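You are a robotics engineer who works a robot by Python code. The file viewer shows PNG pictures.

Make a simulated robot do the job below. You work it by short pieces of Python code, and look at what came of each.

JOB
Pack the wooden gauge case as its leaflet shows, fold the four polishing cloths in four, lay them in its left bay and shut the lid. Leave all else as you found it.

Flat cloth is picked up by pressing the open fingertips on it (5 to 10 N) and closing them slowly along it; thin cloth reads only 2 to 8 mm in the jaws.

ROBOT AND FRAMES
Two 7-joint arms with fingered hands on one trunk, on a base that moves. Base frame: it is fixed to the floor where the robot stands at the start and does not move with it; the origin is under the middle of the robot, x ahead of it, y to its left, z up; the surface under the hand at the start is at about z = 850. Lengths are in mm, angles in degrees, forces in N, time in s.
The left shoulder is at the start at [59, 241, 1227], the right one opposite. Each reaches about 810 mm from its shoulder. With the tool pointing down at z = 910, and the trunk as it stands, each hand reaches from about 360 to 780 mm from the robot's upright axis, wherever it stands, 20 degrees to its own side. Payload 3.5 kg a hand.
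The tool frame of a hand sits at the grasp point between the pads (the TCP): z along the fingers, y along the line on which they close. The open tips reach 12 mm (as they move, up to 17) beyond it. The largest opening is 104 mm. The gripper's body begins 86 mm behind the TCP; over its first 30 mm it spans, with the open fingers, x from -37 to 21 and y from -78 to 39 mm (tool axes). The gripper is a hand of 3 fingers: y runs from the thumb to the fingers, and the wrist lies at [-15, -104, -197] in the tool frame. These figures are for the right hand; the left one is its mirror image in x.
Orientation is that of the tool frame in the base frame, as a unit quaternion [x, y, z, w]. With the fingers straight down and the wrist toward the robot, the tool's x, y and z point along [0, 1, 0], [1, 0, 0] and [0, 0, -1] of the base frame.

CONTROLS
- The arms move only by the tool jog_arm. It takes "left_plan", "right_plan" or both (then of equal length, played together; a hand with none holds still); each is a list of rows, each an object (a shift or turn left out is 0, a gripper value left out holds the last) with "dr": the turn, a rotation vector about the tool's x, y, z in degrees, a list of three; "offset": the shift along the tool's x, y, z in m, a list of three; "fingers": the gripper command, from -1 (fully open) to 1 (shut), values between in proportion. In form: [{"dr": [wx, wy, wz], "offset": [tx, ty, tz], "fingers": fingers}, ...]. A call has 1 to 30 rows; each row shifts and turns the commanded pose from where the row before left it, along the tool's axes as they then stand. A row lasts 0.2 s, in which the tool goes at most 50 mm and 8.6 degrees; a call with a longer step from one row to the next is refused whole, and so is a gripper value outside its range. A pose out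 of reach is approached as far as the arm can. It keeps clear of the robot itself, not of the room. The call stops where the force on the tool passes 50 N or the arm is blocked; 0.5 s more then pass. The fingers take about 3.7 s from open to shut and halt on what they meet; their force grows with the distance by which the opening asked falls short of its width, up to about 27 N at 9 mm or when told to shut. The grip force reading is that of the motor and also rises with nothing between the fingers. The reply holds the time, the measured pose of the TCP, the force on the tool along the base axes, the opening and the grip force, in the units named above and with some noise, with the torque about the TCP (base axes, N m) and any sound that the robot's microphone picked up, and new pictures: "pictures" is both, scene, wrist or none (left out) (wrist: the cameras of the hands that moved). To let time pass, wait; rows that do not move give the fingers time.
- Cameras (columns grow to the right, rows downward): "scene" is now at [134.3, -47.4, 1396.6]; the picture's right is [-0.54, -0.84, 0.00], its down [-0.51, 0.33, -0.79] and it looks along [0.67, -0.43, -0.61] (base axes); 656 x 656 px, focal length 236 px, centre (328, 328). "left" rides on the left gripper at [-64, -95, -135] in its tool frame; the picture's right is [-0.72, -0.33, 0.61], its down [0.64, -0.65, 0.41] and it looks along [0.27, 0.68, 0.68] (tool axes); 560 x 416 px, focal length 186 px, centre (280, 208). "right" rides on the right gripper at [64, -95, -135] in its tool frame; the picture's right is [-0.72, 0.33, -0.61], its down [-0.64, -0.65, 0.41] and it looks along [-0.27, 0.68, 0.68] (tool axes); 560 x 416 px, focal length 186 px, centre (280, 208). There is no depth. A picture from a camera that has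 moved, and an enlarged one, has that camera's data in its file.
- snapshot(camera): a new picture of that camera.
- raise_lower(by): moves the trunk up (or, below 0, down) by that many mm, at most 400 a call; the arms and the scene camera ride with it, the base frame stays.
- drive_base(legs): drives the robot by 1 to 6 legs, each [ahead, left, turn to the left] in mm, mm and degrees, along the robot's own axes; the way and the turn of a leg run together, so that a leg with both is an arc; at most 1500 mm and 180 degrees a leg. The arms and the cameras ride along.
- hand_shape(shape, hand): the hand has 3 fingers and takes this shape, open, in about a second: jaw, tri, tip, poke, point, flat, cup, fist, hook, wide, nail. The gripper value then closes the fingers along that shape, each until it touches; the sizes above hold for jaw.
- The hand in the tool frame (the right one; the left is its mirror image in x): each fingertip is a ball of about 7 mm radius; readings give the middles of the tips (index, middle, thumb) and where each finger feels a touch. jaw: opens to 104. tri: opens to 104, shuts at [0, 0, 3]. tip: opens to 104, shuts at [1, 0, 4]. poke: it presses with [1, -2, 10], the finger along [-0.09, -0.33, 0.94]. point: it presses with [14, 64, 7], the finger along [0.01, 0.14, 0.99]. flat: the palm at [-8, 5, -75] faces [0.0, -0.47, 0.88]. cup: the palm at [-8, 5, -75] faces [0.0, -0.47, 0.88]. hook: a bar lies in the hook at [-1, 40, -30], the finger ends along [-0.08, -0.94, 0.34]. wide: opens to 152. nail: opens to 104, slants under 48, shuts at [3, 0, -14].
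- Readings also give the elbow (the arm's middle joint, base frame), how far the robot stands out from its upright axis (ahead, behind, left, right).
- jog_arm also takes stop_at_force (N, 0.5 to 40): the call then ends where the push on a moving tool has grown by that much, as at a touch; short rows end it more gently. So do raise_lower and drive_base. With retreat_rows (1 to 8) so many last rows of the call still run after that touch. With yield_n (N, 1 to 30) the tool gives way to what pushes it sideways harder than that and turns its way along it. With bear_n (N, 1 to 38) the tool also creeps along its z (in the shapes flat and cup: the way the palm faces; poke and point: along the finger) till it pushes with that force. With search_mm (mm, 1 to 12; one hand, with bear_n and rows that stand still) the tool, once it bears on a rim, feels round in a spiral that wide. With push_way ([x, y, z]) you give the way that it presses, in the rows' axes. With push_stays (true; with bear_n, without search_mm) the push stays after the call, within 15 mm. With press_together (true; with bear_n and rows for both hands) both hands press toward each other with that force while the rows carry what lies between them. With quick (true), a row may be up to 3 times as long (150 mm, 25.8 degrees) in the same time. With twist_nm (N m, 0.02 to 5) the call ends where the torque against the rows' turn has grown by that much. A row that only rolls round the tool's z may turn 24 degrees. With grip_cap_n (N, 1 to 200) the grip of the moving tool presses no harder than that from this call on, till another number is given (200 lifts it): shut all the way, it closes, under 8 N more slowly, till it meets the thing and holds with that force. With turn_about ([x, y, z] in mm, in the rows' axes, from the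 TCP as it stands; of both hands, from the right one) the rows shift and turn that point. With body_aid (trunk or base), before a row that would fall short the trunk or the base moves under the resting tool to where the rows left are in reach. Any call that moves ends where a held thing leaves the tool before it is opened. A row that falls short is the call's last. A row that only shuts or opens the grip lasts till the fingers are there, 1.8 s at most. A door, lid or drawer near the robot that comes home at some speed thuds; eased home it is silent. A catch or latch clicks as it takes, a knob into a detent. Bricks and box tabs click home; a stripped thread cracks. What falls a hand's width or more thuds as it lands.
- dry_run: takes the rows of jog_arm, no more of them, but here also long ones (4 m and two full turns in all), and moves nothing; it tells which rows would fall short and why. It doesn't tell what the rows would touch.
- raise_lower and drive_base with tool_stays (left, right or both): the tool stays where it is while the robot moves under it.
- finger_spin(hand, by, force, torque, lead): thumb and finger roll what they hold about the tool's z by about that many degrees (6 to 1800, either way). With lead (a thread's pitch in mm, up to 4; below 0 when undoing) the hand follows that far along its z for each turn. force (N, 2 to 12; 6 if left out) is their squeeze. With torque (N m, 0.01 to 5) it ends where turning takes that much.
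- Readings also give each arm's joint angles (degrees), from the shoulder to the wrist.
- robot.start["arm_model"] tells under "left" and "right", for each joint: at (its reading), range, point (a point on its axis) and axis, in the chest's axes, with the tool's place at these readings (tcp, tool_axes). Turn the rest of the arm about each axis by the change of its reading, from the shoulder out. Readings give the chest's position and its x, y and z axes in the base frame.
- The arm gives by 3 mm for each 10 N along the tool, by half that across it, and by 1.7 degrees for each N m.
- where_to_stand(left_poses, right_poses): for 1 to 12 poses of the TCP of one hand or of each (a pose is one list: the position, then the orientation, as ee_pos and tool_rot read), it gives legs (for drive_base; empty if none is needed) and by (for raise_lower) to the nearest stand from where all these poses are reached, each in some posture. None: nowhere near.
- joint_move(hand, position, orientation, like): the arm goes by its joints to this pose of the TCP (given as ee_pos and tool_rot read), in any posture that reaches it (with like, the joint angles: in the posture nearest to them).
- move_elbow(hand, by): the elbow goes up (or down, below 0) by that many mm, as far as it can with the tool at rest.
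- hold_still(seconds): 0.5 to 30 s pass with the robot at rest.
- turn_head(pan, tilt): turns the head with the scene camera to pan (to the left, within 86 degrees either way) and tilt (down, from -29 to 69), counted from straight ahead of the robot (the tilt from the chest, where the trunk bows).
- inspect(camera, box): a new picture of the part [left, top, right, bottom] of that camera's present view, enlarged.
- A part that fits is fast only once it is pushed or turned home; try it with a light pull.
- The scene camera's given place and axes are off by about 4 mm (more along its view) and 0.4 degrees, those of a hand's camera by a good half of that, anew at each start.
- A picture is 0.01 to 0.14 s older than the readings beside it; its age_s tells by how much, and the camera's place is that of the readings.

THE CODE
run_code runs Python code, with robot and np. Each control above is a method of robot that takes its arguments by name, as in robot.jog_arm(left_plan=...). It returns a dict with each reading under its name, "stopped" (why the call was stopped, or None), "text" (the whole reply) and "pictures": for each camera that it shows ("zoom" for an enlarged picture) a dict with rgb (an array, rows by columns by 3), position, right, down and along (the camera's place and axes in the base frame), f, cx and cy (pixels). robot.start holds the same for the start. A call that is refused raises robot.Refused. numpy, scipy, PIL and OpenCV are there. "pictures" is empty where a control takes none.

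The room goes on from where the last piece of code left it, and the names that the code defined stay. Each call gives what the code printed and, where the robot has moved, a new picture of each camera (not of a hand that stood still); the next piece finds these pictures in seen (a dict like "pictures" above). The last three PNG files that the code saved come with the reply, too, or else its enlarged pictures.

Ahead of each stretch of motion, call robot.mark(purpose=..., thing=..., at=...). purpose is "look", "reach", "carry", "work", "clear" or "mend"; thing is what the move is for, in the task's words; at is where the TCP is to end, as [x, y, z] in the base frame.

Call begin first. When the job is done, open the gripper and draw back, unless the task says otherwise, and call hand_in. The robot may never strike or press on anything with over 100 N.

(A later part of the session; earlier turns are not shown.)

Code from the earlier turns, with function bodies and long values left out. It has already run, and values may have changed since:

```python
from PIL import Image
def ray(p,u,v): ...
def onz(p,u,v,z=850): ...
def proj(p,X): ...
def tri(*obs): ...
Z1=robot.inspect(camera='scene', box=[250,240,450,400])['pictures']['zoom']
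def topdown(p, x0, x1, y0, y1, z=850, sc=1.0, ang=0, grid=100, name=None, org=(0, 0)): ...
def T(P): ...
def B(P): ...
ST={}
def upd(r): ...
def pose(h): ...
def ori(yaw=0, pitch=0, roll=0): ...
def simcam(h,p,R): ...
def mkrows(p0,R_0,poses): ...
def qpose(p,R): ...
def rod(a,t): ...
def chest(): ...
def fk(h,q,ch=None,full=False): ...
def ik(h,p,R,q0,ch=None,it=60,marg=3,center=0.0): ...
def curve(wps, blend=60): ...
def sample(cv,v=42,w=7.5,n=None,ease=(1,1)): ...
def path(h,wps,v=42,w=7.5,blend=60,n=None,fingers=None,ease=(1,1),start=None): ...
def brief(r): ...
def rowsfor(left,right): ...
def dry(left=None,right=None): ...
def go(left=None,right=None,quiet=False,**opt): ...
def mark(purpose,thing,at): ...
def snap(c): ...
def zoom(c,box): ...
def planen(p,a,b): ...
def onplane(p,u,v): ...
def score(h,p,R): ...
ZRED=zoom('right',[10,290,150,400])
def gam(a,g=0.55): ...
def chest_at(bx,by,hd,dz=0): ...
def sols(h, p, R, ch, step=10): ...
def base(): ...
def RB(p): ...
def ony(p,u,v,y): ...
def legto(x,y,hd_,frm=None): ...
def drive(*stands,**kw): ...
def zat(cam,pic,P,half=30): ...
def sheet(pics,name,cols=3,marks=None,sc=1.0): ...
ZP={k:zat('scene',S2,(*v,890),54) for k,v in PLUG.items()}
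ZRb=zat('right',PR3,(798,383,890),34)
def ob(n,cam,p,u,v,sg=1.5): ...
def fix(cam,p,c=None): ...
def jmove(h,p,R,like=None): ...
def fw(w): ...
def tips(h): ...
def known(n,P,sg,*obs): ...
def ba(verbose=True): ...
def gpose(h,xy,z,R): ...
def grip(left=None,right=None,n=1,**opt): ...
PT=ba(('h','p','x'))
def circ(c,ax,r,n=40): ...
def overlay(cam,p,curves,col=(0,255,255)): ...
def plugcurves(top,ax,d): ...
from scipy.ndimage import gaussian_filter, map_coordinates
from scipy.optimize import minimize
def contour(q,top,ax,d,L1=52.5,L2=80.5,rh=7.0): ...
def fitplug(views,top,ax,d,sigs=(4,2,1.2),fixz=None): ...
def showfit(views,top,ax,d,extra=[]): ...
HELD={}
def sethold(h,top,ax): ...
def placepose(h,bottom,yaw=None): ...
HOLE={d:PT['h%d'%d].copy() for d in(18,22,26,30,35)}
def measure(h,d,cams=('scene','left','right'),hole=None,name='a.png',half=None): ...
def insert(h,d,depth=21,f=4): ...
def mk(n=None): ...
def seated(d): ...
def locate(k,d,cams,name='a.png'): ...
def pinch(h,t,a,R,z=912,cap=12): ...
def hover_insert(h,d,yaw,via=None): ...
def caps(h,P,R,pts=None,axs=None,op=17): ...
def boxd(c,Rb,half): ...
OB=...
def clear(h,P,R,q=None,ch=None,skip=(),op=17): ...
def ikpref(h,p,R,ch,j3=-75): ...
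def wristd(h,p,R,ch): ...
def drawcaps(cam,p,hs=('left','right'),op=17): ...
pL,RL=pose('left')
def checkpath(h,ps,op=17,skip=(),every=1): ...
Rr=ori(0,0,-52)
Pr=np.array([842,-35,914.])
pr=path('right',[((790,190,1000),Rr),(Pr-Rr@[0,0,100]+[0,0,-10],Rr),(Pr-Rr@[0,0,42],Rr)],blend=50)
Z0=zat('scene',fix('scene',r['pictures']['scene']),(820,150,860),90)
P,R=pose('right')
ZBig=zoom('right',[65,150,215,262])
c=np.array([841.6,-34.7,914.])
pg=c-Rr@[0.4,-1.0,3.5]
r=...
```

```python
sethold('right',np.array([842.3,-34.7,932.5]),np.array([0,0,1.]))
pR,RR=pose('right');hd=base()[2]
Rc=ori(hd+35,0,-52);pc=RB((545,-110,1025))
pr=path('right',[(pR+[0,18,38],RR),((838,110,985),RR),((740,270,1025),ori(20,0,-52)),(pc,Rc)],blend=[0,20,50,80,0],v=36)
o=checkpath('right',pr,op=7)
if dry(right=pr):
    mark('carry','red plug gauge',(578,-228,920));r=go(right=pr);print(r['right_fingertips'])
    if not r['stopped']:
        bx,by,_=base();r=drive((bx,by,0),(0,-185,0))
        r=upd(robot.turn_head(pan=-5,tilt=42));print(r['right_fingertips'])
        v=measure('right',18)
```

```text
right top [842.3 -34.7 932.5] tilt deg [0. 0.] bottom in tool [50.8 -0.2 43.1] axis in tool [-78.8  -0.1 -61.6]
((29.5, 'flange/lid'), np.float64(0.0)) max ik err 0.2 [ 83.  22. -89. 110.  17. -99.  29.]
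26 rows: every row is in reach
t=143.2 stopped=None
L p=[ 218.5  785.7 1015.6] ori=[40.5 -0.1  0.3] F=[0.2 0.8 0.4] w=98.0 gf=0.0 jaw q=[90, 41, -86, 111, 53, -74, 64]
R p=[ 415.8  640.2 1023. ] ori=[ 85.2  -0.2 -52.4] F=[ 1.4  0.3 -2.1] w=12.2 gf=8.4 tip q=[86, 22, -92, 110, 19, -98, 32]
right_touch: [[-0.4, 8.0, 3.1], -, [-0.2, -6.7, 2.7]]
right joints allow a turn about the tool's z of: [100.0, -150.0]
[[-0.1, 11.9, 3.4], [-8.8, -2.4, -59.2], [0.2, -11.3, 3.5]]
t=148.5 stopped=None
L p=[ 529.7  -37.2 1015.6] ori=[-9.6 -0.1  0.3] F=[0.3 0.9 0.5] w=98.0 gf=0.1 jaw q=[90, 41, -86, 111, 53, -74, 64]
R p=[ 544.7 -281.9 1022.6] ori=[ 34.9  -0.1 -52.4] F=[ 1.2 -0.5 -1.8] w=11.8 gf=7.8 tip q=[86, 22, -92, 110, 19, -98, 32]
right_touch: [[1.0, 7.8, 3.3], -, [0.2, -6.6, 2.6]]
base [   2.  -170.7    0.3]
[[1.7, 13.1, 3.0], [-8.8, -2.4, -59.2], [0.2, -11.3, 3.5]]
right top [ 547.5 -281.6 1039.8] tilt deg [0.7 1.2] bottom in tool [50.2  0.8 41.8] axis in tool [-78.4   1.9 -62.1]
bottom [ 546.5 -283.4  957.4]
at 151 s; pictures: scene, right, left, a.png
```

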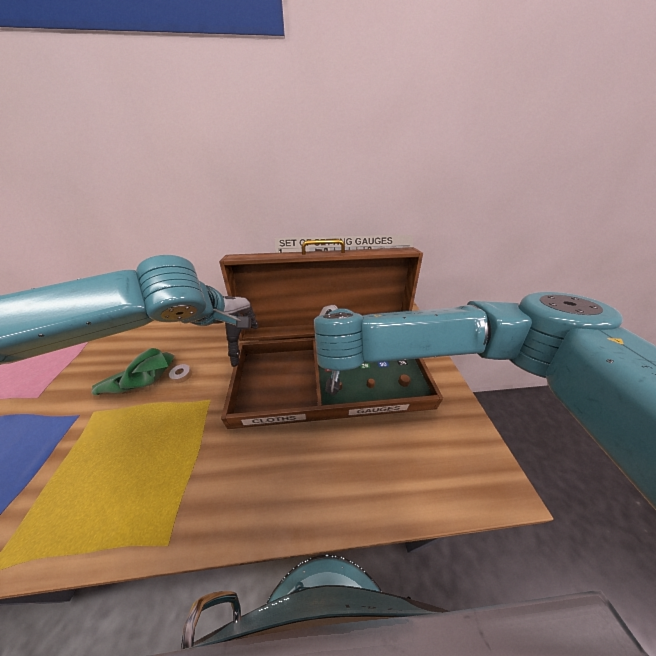

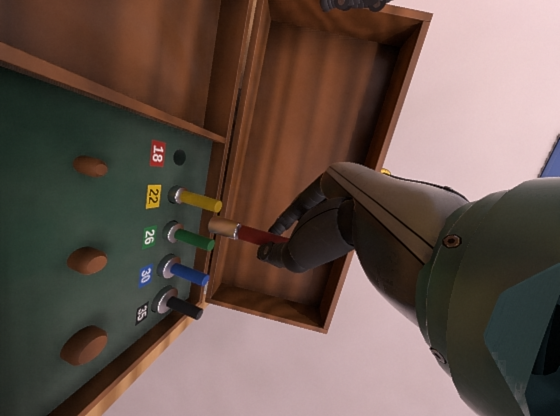

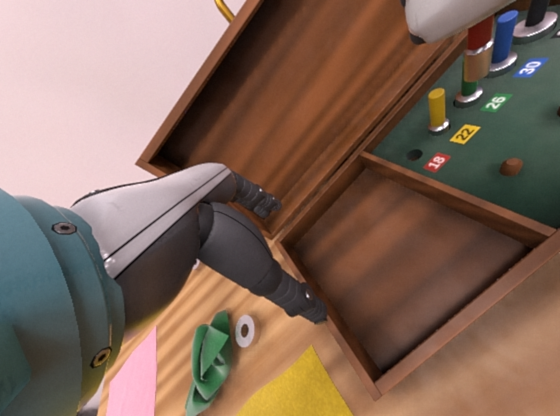

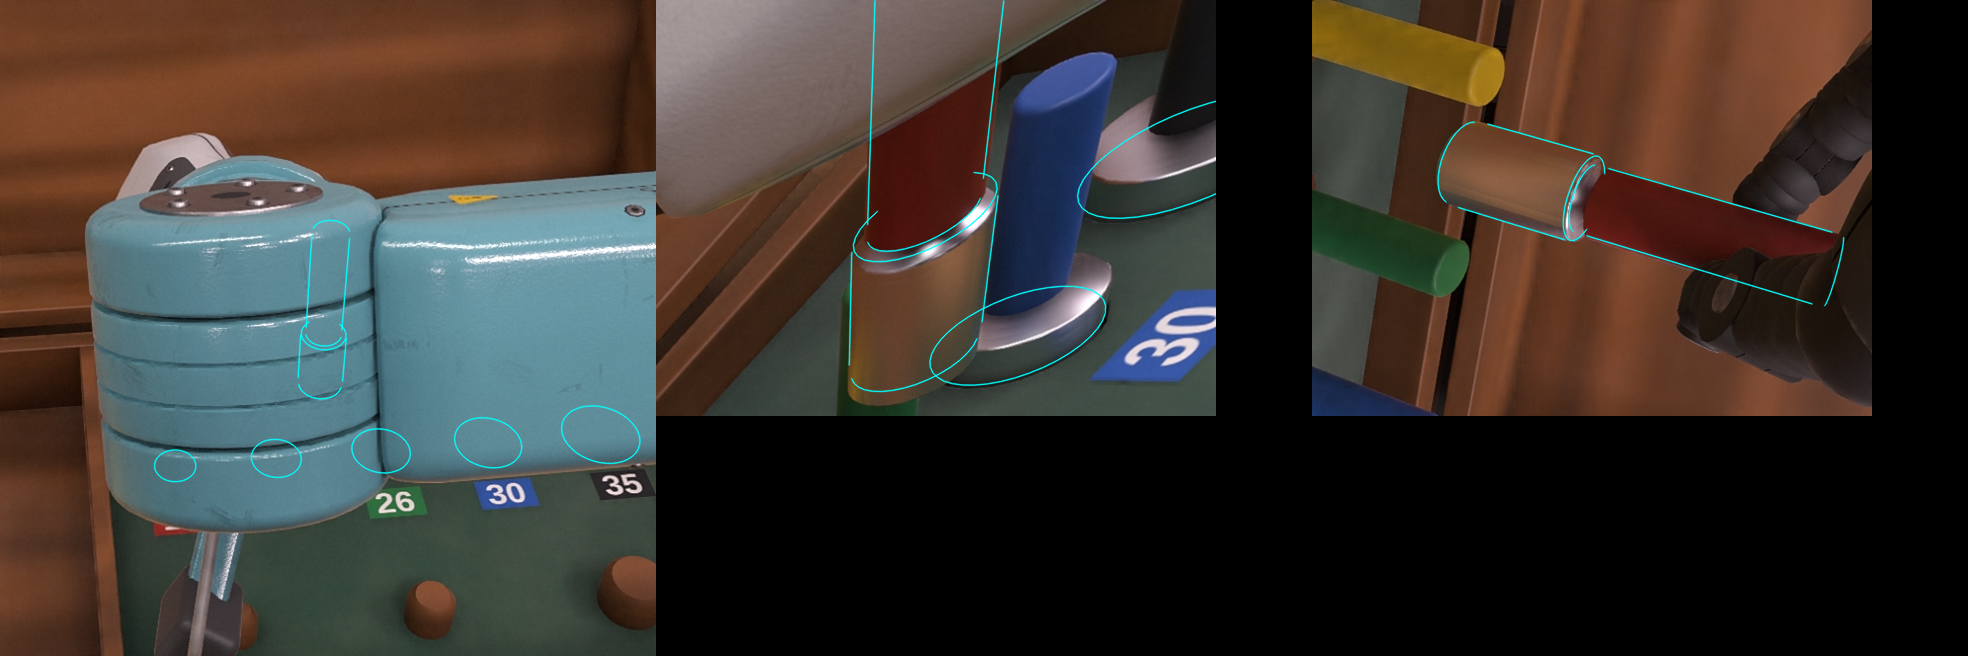

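```python
p,R=pose('right');b,a=HELD['right'];ax=R@a;top=p+R@b+ax*82.5
best=fitplug(v[1:],top+[0,-1.5,-1],ax,18,sigs=(4,2,1.2));sethold('right',*best)
sheet(showfit(v[1:],*best,18),'a.png',2)
p1,R1=placepose('right',HOLE[18]+[0,0,5])
pr=path('right',[(p1+[-5,0,55],R1),(p1,R1)],v=30,blend=25)
o=checkpath('right',pr,op=7,skip=[(n,'lid') for n in('index','fingers')]+[(n,'case') for n in ('index','thumb')])
if dry(right=pr):
    mark('carry','red plug gauge',p1-[0,0,26]);r=go(right=pr)
    p,R=pose('right');b,a=HELD['right'];ax=R@a;top=p+R@b+ax*82.5;print(top-82.5*ax-HOLE[18])
    v=[(c,zat(c,fix(c,snap(c)),top-ax*60,54 if c=='scene' else 40)) for c in('scene','left','right')]
    sheet(showfit(v,top,ax,18,[circ(HOLE[k],[0,0,1],k/2+0.5) for k in HOLE]),'b.png',3)
```

```text
right top [ 547.2 -281.4 1039.9] tilt deg [0.4 1.4] bottom in tool [50.1  0.8 41.9] axis in tool [-78.1   1.7 -62.4]
((50.5, 'thumb2/case'), np.float64(0.1)) max ik err 0.2 [ 79.  10. -97.  91.  12. -89.  36.]
5 rows: every row is in reach
t=154.2 stopped=None
L p=[ 529.7  -37.2 1015.5] ori=[-9.6 -0.1  0.3] F=[0.6 1.1 0.4] w=98.0 gf=0.2 jaw q=[90, 41, -86, 111, 53, -74, 64]
R p=[ 575.4 -227.5  946.5] ori=[ 34.8   0.9 -51.3] F=[ 1.1 -0.3 -1.1] w=10.6 gf=8.3 tip q=[79, 10, -97, 90, 12, -89, 36]
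right_touch: [[-0.4, 8.9, 3.7], -, [0.9, -5.9, 3.2]]
right joints allow a turn about the tool's z of: [90.0, -100.0]
[-0.8  0.2  4.4]
at 155 s; pictures: scene, right, a.png, b.png
```

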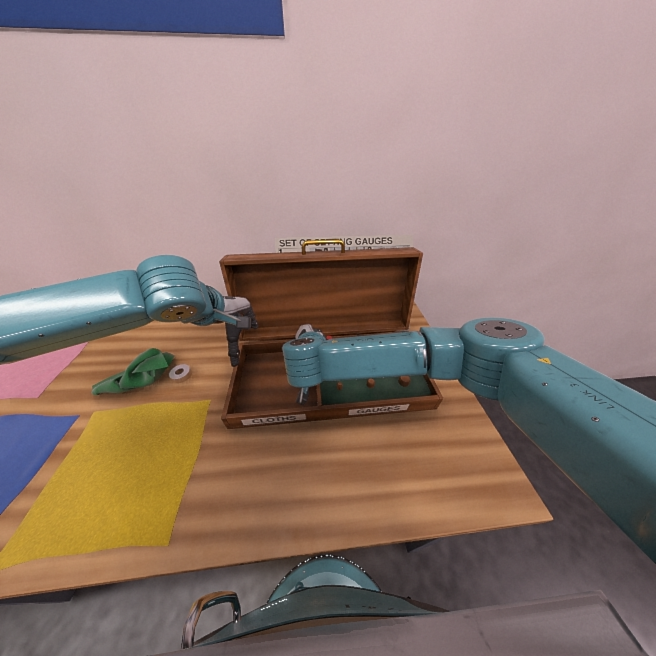

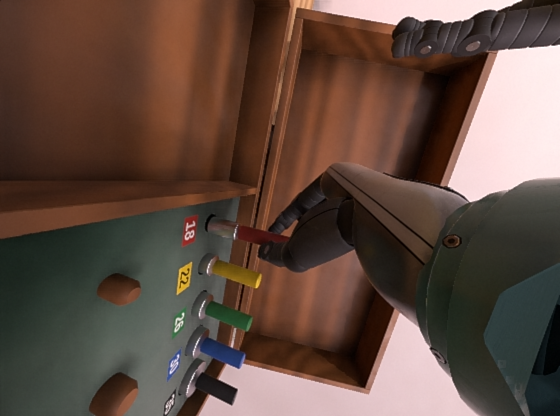

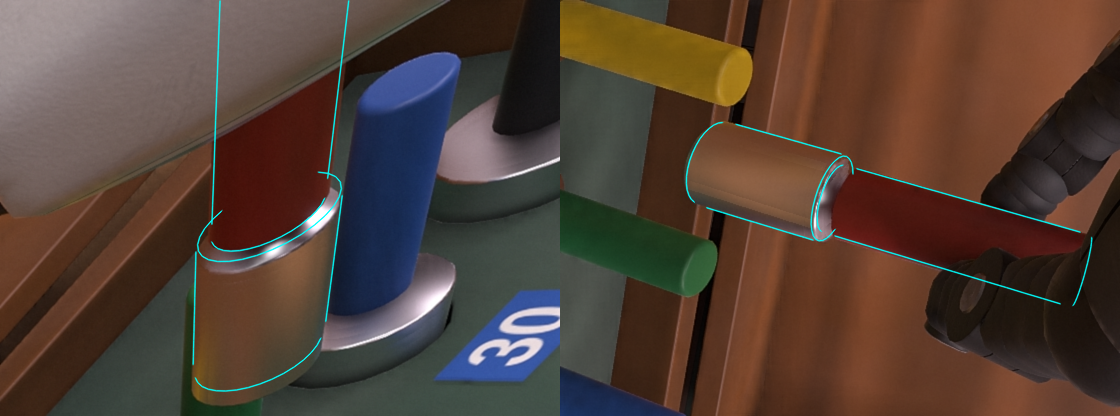

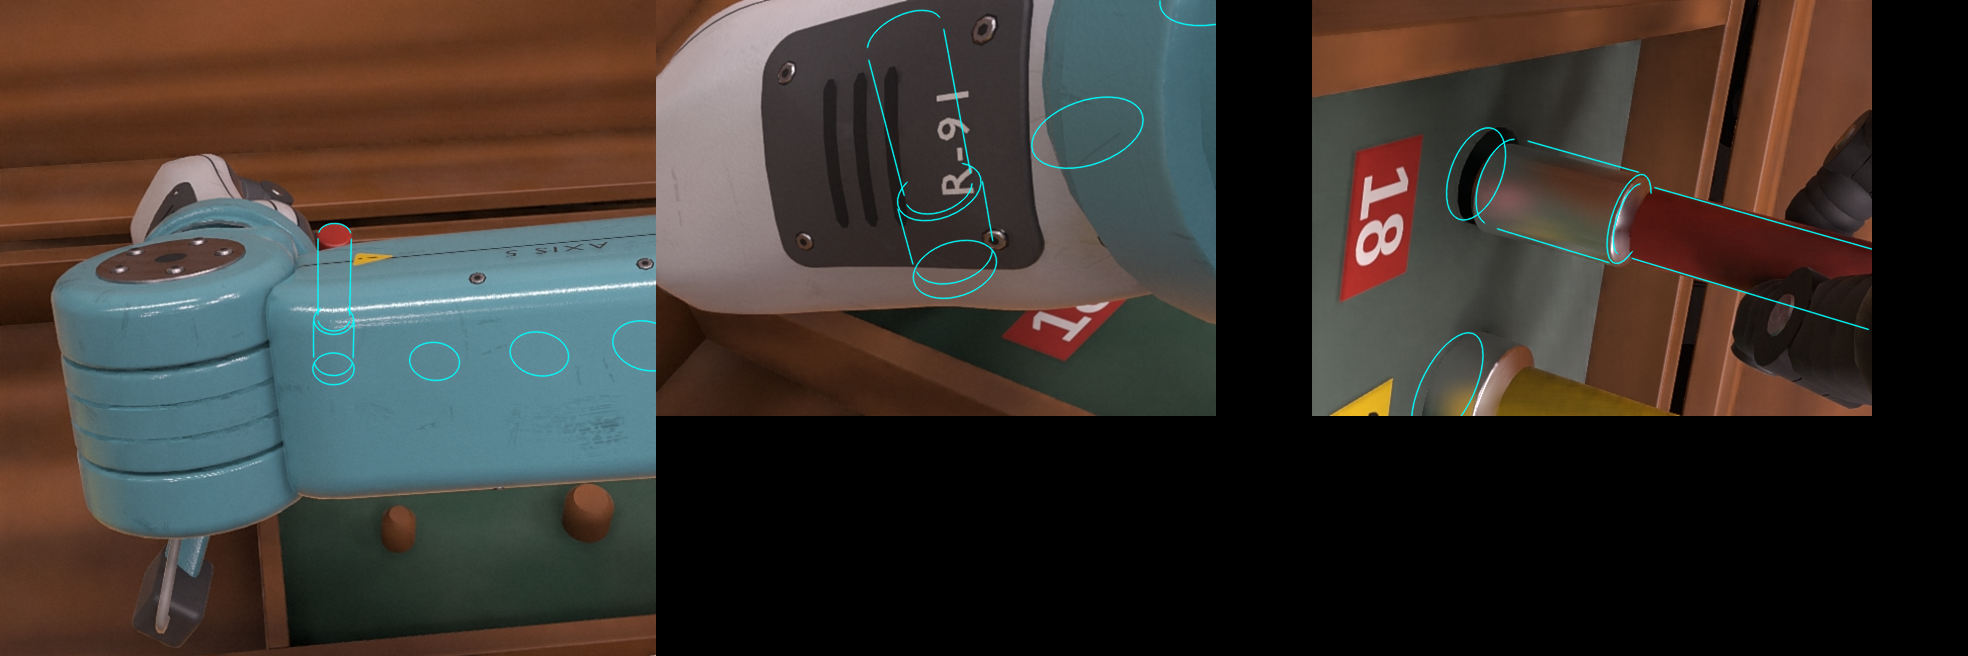

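```python
r=insert('right',18,depth=21,f=3.5);p,R=pose('right');dz=(p+R@HELD['right'][0]-HOLE[18])[2]
if dz<-16: mark('clear','red plug gauge',(530,-380,1015));r=grip(right=fw(32))
v=[(c,zat(c,fix(c,snap(c)),HOLE[18]+[0,0,20],54 if c=='scene' else 40)) for c in('scene','right')];sheet([p for c,p in v],'a.png',2)
```

```text
t=159.1 stopped=stopped in row 8 (right hand): the force on the tool changed by as much as was asked; the commanded pose now lies on the row's line, as far along as the tool got
L p=[ 529.4  -37.  1015.5] ori=[-9.6 -0.1  0.3] F=[0.6 0.4 0. ] w=98.0 gf=0.0 jaw q=[90, 41, -86, 111, 53, -74, 64]
R p=[ 576.2 -227.4  925.2] ori=[ 34.8   0.9 -51.3] F=[ 1.2 -0.1  0.4] w=10.6 gf=7.8 tip q=[76, 9, -98, 88, 10, -87, 37]
right_touch: [[0.3, 9.6, 4.7], -, [-0.3, -5.2, 2.5]]
right joints allow a turn about the tool's z of: [80.0, -100.0]
stopped in row 8 (right hand): the force on the tool changed by as much as was asked; the commanded pose now lies on the row's line, as far along as the tool got
bottom now [ -0.    0.3 -16.9]
t=160.7 stopped=None
L p=[ 529.6  -37.  1015.5] ori=[-9.6 -0.1  0.3] F=[0.5 0.4 0. ] w=98.0 gf=0.1 jaw q=[90, 41, -86, 111, 53, -74, 64]
R p=[ 576.3 -227.7  924.8] ori=[ 34.8   0.9 -51.3] F=[ 1.4 -0.1 -1. ] w=30.4 gf=0.1 tip q=[76, 9, -98, 88, 10, -87, 37]
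left_mean force: [0.62, 0.24, -0.06]
right_mean force: [1.23, -0.63, -0.33]
right joints allow a turn about the tool's z of: [80.0, -100.0]
at 161 s; pictures: scene, right, a.png
```

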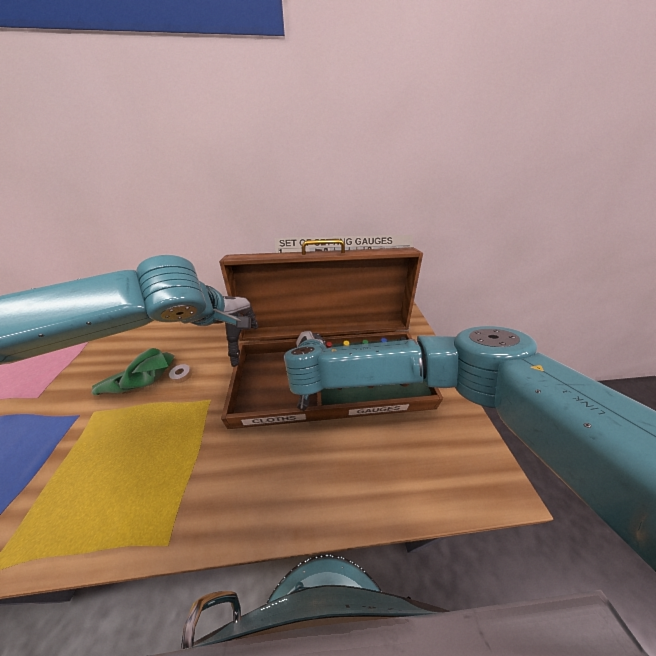

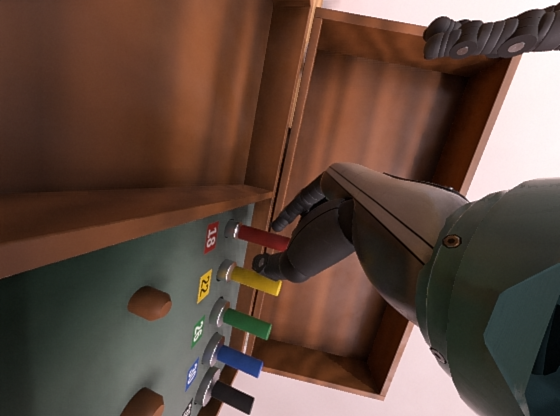

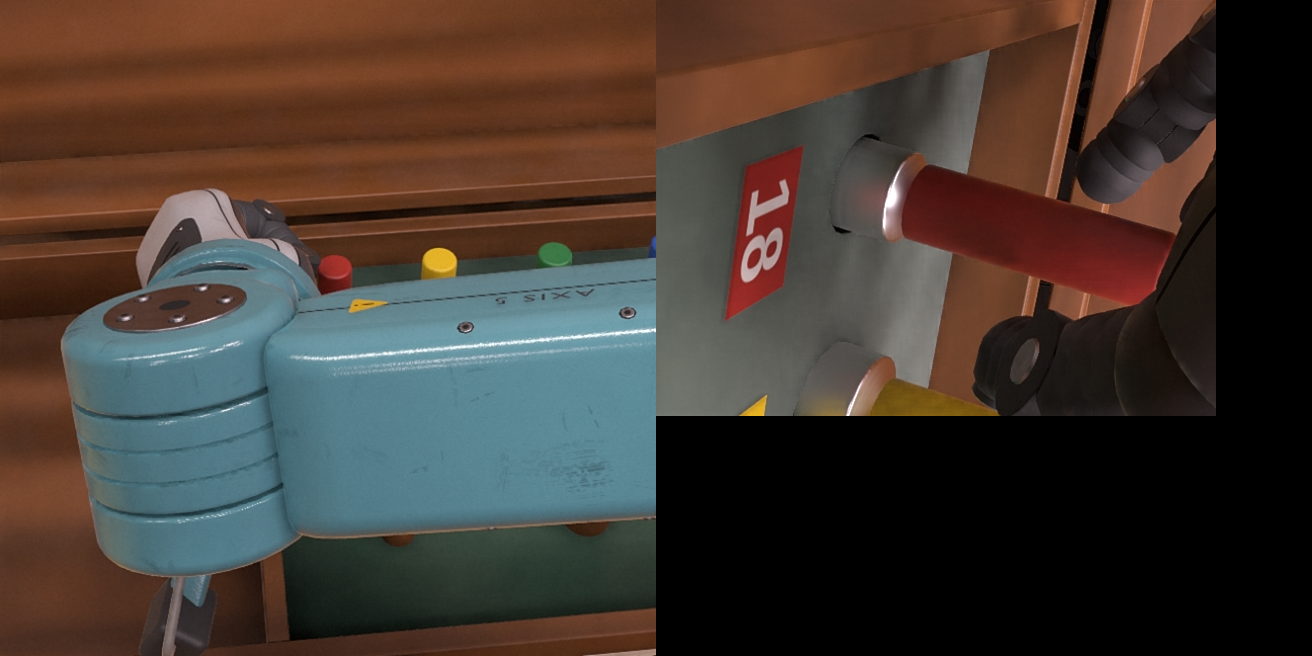

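```python
def ringcontour(q,top,ax,dims):
    Do,Di,Hh=dims;o=T(q['position']);v=o-top;v=v-ax*(v@ax);D_=np.linalg.norm(v);v/=D_;w=np.cross(ax,v)
    a=np.linspace(0,2*np.pi,36)[:,None];cs=np.cos(a)*v+np.sin(a)*w;am=np.arccos(min(0.99,Do/2/D_));a2=np.linspace(-am,am,18)[:,None]
    segs=[top+Do/2*cs,top+Di/2*cs,top-ax*Hh+Do/2*(np.cos(a2)*v+np.sin(a2)*w)]
    t=np.linspace(0.1,0.9,5)[:,None]
    for sg in(1,-1):segs.append(top-ax*Hh*t+Do/2*(np.cos(am)*v+sg*np.sin(am)*w))
    return segs
def edgefit(views,model,x0,steps,sigs=(5,2.5,1.2),pen=None):
    qs=[fix(c,p) for c,p in views];x=np.array(x0,float)
    for sg in sigs:
        Gs=[]
        for q in qs:
            im=np.sqrt(q['rgb'].astype(np.float32)/255)
            Gs.append((np.stack([gaussian_filter(im[...,k],sg,order=(0,1)) for k in range(3)]),np.stack([gaussian_filter(im[...,k],sg,order=(1,0)) for k in range(3)])))
        def f(x):
            tot=0
            for q,(gx,gy) in zip(qs,Gs):
                U=[];Nn=[]
                for sgm in model(q,x):
                    uv=proj(q,B(sgm));t=np.gradient(uv,axis=0);t/=np.linalg.norm(t,axis=1)[:,None]+1e-9;U.append(uv);Nn.append(np.c_[-t[:,1],t[:,0]])
                U=np.vstack(U)-0.5;Nn=np.vstack(Nn);co=[U[:,1],U[:,0]]
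                g=np.sqrt(sum((map_coordinates(gx[k],co,order=1)*Nn[:,0]+map_coordinates(gy[k],co,order=1)*Nn[:,1])**2 for k in range(3)))
                tot+=np.sqrt(g*sg+1e-4).sum()
            return -tot+(pen(x) if pen else 0)
        x=minimize(f,x,method='Nelder-Mead',options=dict(initial_simplex=np.vstack([x,x+np.diag(steps)*sg*0.35]),xatol=0.02,fatol=0.01,maxfev=900)).x
    return x
UP=np.array([0,0,1.])
X,e=tri((fix('scene',Z0),358,494),(fix('scene',Z1),532,489));PT['ringM']=T(X);print(PT['ringM'],e)
ZM=zat('left',fix('left',snap('left')),PT['ringM'],35);ZMs=zat('scene',fix('scene',snap('scene')),PT['ringM'],54)
RING={};ims=[]
for k,views,d0 in(('ringM',[('scene',Z0),('left',ZM),('scene',ZMs)],(52,20,18)),('ringB',[('right',ZBig),('right',ZRED),('scene',ZP['red'])],(62,29,20)),('ringS',[('right',ZRb),('scene',ZP['blue']),('scene',Z0)],(40,14,16))):
    mod=lambda q,x:ringcontour(q,x[:3],UP,x[3:])
    x=edgefit(views,mod,np.r_[PT[k],d0],np.ones(6),sigs=(7,4,2,1.2));print(k,x);RING[k]=x
    ims+=[overlay(c,p,mod(fix(c,p),x)) for c,p in views]
sheet(ims,'a.png',3)
```

```text
[582.8 178.4 867.4] [0.1, 0.1]
ringM [582.4 178.  867.5  50.   21.5  18.6]
ringB [802.5  51.5 870.9  57.7  29.5  22.2]
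ringS [846.8 283.5 866.   39.8  15.1  22.5]
at 163 s; pictures: a.png
```

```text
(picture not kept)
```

```python
RD={'ringS':(40,15,16),'ringM':(50,21.5,18),'ringB':(58,29.5,20)}
PEG={'ringS':PT['pS'].copy(),'ringM':PT['pM'].copy(),'ringB':PT['pB'].copy()}
def ringgrasp(h,k,R,z=864.5):
    c=np.array([*RING[k][:2],z-3.3]);return c-R@[-1.2 if h=='right' else 1.2,-1.0,3.3]
pR,RR=pose('right');Rg=ori(-5);pg=ringgrasp('left','ringM',Rg)
pr=path('right',[(pR-RR@[0,0,40]+[0,0,15],RR),(pR+[-30,0,95],ori(33,0,-40)),((520,-440,1015),ori(25))],blend=[0,20,50,0],v=42,w=8)
pl=path('left',[(pg+[-5,-10,90],Rg),(pg+[0,0,32],Rg)],blend=35,fingers=fw(74))
if dry(left=pl,right=pr):
    mark('reach','middle ring gauge',pg);r=go(left=pl,right=pr)
def ringloc(k,cams,name='a.png'):
    top=np.array([*RING[k][:2],850+RD[k][2]])
    views=[(c,zat(c,fix(c,snap(c)),top-[0,0,8],54 if c=='scene' else 42)) for c in cams]
    mod=lambda q,x:ringcontour(q,x,UP,RD[k])
    x=edgefit(views,mod,top,np.ones(3),pen=lambda x:0.5*(x[2]-top[2])**2);print(k,x,RING[k][:3]);RING[k][:2]=x[:2]
    sheet([overlay(c,p,mod(fix(c,p),x)) for c,p in views],name,len(views))
ringloc('ringM',('scene','left'))
v=[(c,zat(c,fix(c,snap(c)),HOLE[26]+[0,0,20],60 if c=='scene' else 70)) for c in('scene','right')]
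sheet([overlay(c,p,[circ(HOLE[k]+[0,0,60.5],UP,7) for k in HOLE]) for c,p in v],'b.png',2)
```

```text
10 rows: every row is in reach
t=167.7 stopped=None
L p=[583.  176.9 896.1] ori=[-5.3 -0.1 -0.1] F=[0.5 0.6 1. ] w=75.2 gf=0.1 jaw q=[78, 58, -88, 87, 59, -42, 36]
R p=[ 520.7 -439.9 1015.9] ori=[25.2  0.2 -0.1] F=[ 0.3  0.2 -0.3] w=30.4 gf=0.1 tip q=[70, 61, -60, 109, 68, -65, 20]
left joints allow a turn about the tool's z of: [70.0, -120.0]
right joints allow a turn about the tool's z of: [160.0, -170.0]
ringM [582.2 178.1 867. ] [582.4 178.  867.5]
at 168 s; pictures: scene, right, left, a.png, b.png
```

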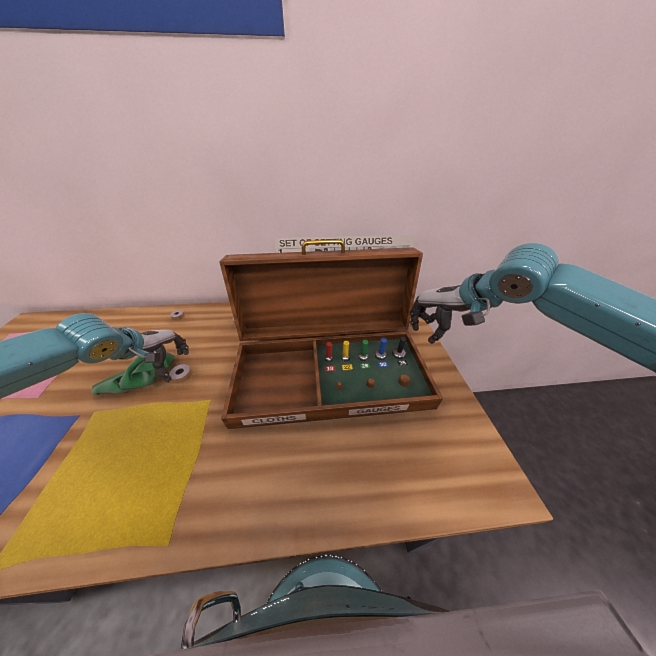

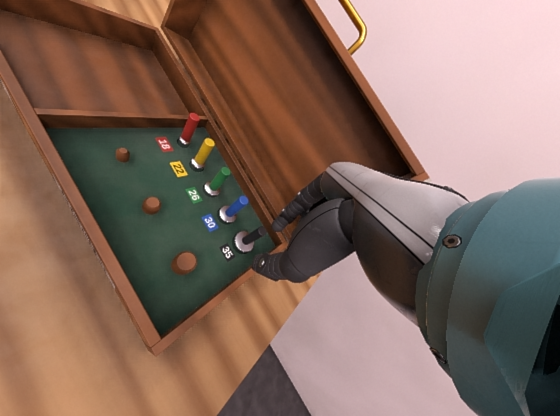

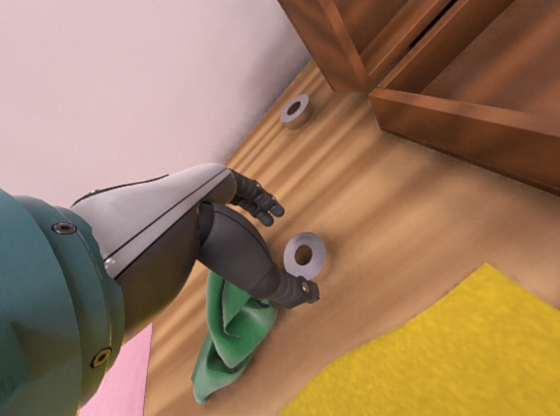

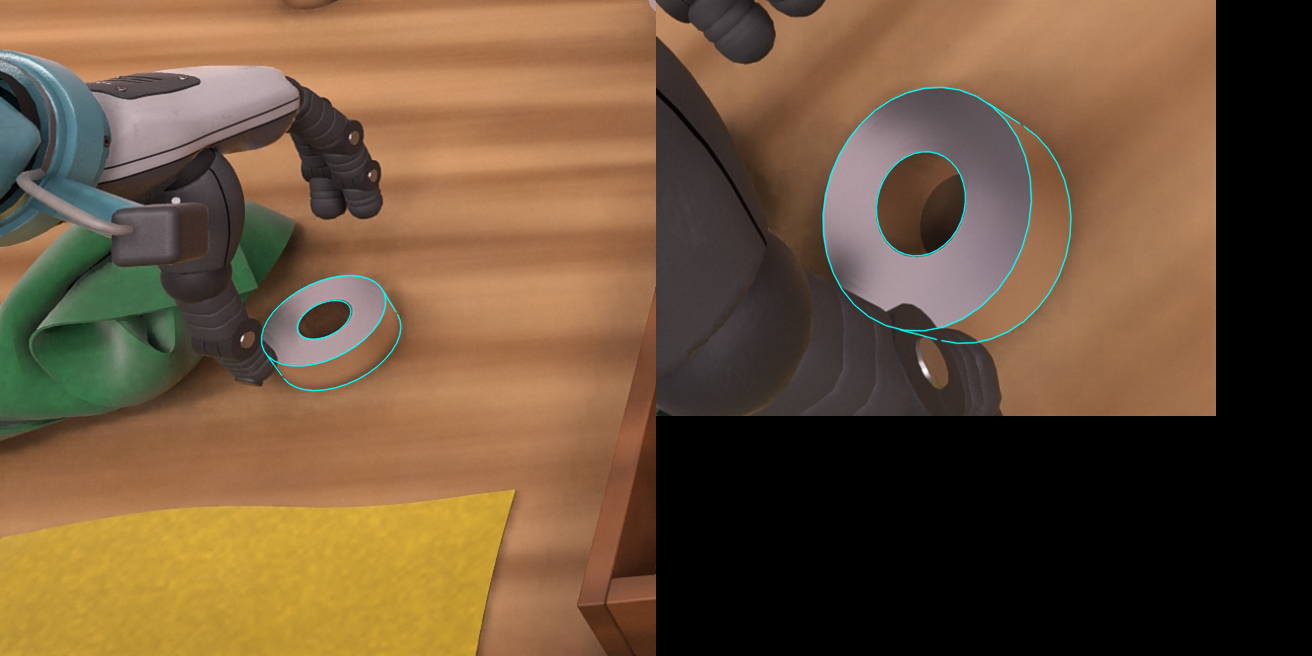

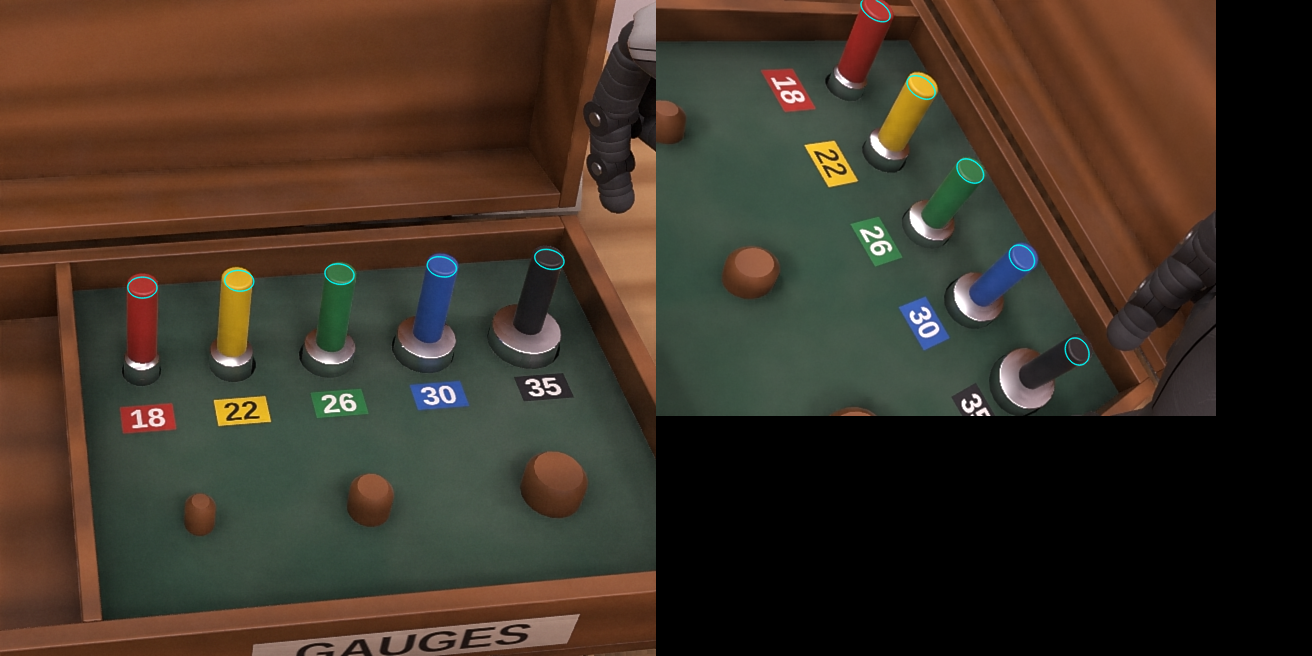

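```python
def ringtake(h,k,R,cap=14):
    pg=ringgrasp(h,k,R)
    r=go(**{h:path(h,[(pg,R)],v=14,fingers=fw(RD[k][0]+16))},quiet=True,stop_at_force=8)
    r=grip(**{h:1},n=2,grip_cap_n=cap);print(r[h+'_fingertips'])
    p,R=pose(h);HELD[h]=((np.array([*RING[k][:2],850])-p)@R,UP@R)
def ringmeasure(h,k,cams=('scene','left','right'),name='a.png'):
    p,R=pose(h);b,a=HELD[h];ax=R@a;Hh=RD[k][2];top=p+R@b+ax*Hh
    views=[(c,zat(c,fix(c,snap(c)),top-[0,0,8],54 if c=='scene' else 48)) for c in cams]
    def axf(x): a=np.r_[x[3:]/25,1];return a/np.linalg.norm(a)
    mod=lambda q,x:ringcontour(q,x[:3],axf(x),RD[k])
    x=edgefit(views,mod,np.r_[top,ax[:2]/ax[2]*25],np.ones(5),sigs=(7,4,2,1.2));ax=axf(x);bot=x[:3]-ax*Hh
    HELD[h]=((bot-p)@R,ax@R);print(k,'bottom',bot,'rel peg',bot-PEG[k],'tilt',np.degrees(ax[:2]),'in tool',HELD[h][0])
    sheet([overlay(c,p,mod(fix(c,p),x)+[circ(PEG[k],UP,RD[k][1]/2-3.5)]) for c,p in views],name,len(views));return bot,ax
ringtake('left','ringM',Rg)
pL,RL=pose('left');p1,R1=placepose('left',PEG['ringM']+[0,0,5],-35)
pl=path('left',[(pL+[0,0,85],RL),((500,-60,965),ori(-20)),(p1+[0,10,45],R1),(p1,R1)],blend=[0,45,100,30,0],v=42)
if dry(left=pl+[[p1-[0,0,22],R1]]):
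    mark('carry','middle ring gauge',p1-[0,0,21]);r=go(left=pl);print(r['left_fingertips'])
    bot,ax=ringmeasure('left','ringM')
```

```text
t=171.4 stopped=None
L p=[582.8 177.  864.9] ori=[-4.6 -0.1 -0.1] F=[ 0.9  0.7 -0.1] w=40.7 gf=13.4 jaw q=[74, 56, -89, 84, 56, -39, 38]
R p=[ 521.  -440.  1015.7] ori=[25.2  0.2 -0.2] F=[ 0.5 -0.2 -0.4] w=30.4 gf=0.0 tip q=[70, 61, -60, 109, 68, -65, 20]
left_mean force: [0.97, 0.38, -0.04]
left_touch: [[-5.1, 20.4, 4.5], [10.5, 18.7, 4.0], [1.7, -28.0, 3.6]]
right_mean force: [0.42, -0.12, -0.13]
left joints allow a turn about the tool's z of: [10.0, -120.0]
[[-6.5, 23.9, 4.2], [11.1, 24.3, 4.1], [-0.2, -33.3, 3.2]]
18 rows: every row is in reach
t=175.3 stopped=None
L p=[ 485.5 -325.9  910.9] ori=[-35.   -0.   -0.1] F=[ 1.6  0.9 -1.8] w=39.9 gf=14.4 jaw q=[80, -4, -93, 77, 44, -62, 57]
R p=[ 521.  -440.  1015.6] ori=[25.2  0.2 -0.2] F=[0.2 0.1 0.1] w=30.4 gf=0.1 tip q=[70, 61, -60, 109, 68, -65, 20]
left_touch: [[-5.1, 20.4, 4.2], [10.2, 18.4, 3.8], [1.7, -29.0, 2.9]]
left joints allow a turn about the tool's z of: [70.0, -50.0]
[[-6.5, 23.9, 4.2], [11.1, 24.3, 4.1], [-0.2, -33.3, 3.2]]
ringM bottom [ 485.6 -323.   894.4] rel peg [-0.5  0.9  1.7] tilt [-0.5  0.8] in tool [ 2.4 -1.6 16.4]
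at 175 s; pictures: scene, left, a.png
```

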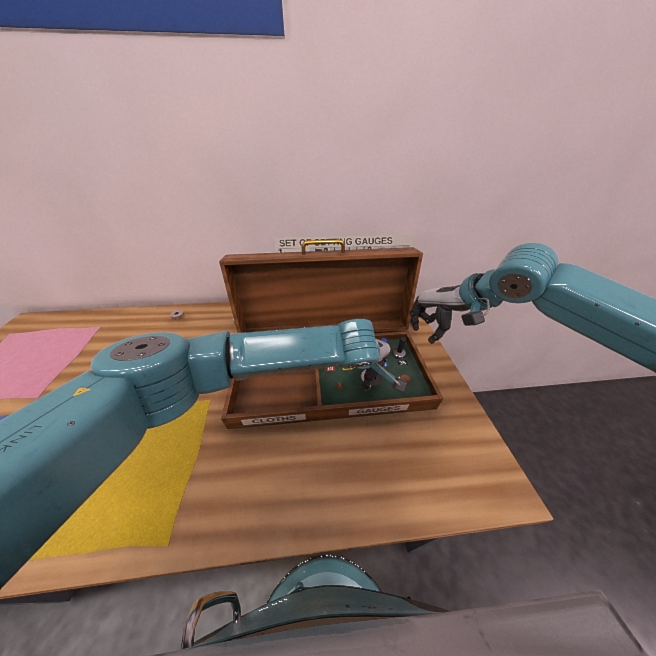

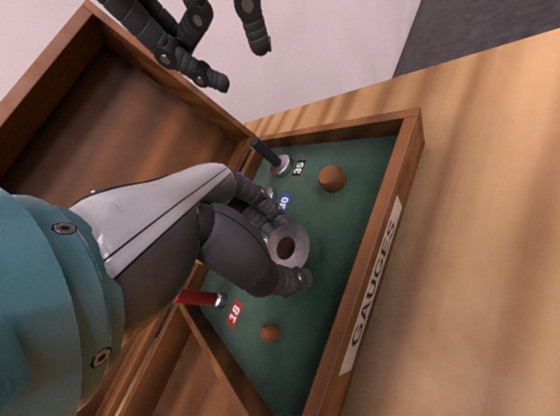

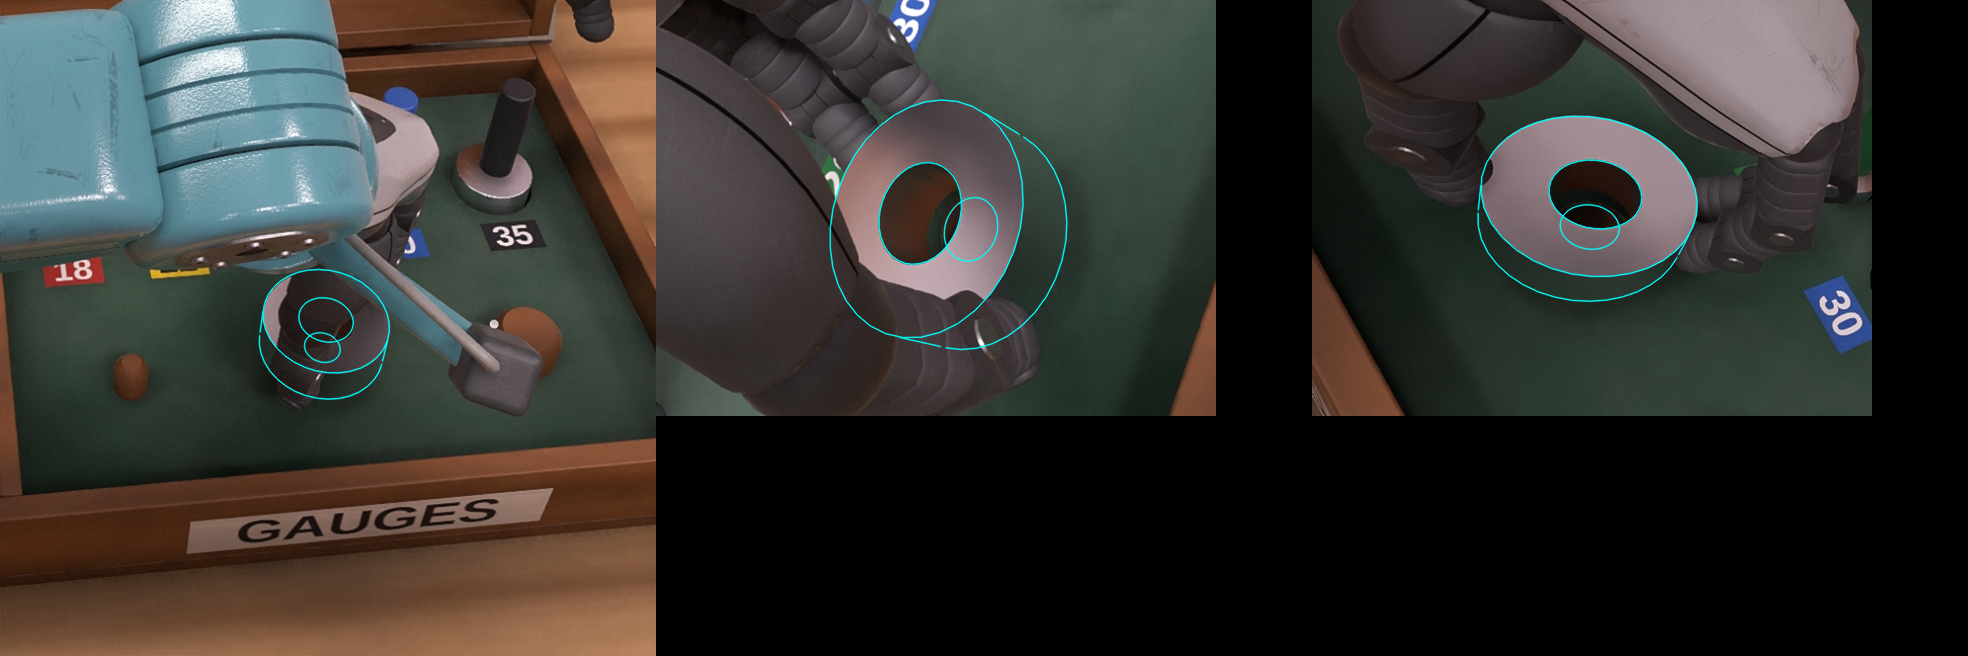

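```python
def ringdown(h,k):
    p,R=pose(h);b,a=HELD[h];e=np.array([*PEG[k][:2],876.5])-(p+R@b)
    ps=path(h,[(p+[e[0],e[1],-1.5],R),(p+e,R)],v=3.5,blend=1,ease=(0,0))
    r=go(**{h:ps},stop_at_force=5);p,R=pose(h);z=(p+R@b)[2];print('ring bottom z',z)
    if z<880.5: r=grip(**{h:fw(RD[k][0]+18)});return True
    return False
ok=ringdown('left','ringM');print(ok)
def ringcheck(k,cams=('scene','left','right')):
    top=np.array([*PEG[k][:2],877+RD[k][2]])
    v=[(c,zat(c,fix(c,snap(c)),top,54 if c=='scene' else 48)) for c in cams]
    sheet([overlay(c,p,ringcontour(fix(c,p),top,UP,RD[k])) for c,p in v],'a.png',len(v))
ringcheck('ringM')
```

```text
t=176.9 stopped=None
L p=[ 486.6 -326.9  893.1] ori=[-34.8  -0.   -0.1] F=[ 0.3  0.3 -0.3] w=39.9 gf=14.2 jaw q=[78, -5, -93, 75, 42, -60, 56]
R p=[ 521.  -440.  1015.7] ori=[25.2  0.2 -0.2] F=[0. 0. 0.] w=30.4 gf=0.1 tip q=[70, 61, -60, 109, 68, -65, 20]
left_touch: [[-4.1, 20.2, 3.5], [9.7, 19.3, 4.1], [1.6, -27.7, 3.2]]
left joints allow a turn about the tool's z of: [70.0, -50.0]
ring bottom z 876.6491443799983
t=178.2 stopped=None
L p=[ 486.4 -326.7  893.1] ori=[-34.8  -0.   -0.1] F=[0.1 0.6 0.2] w=69.2 gf=0.0 jaw q=[78, -5, -93, 75, 42, -60, 56]
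R p=[ 520.9 -440.  1015.7] ori=[25.2  0.2 -0.2] F=[ 0.2  0.1 -0.1] w=30.4 gf=0.1 tip q=[70, 61, -60, 109, 68, -65, 20]
left_mean force: [0.36, 0.37, 0.12]
right_mean force: [0.1, 0.02, 0.05]
left joints allow a turn about the tool's z of: [70.0, -50.0]
True
at 178 s; pictures: scene, left, a.png
```

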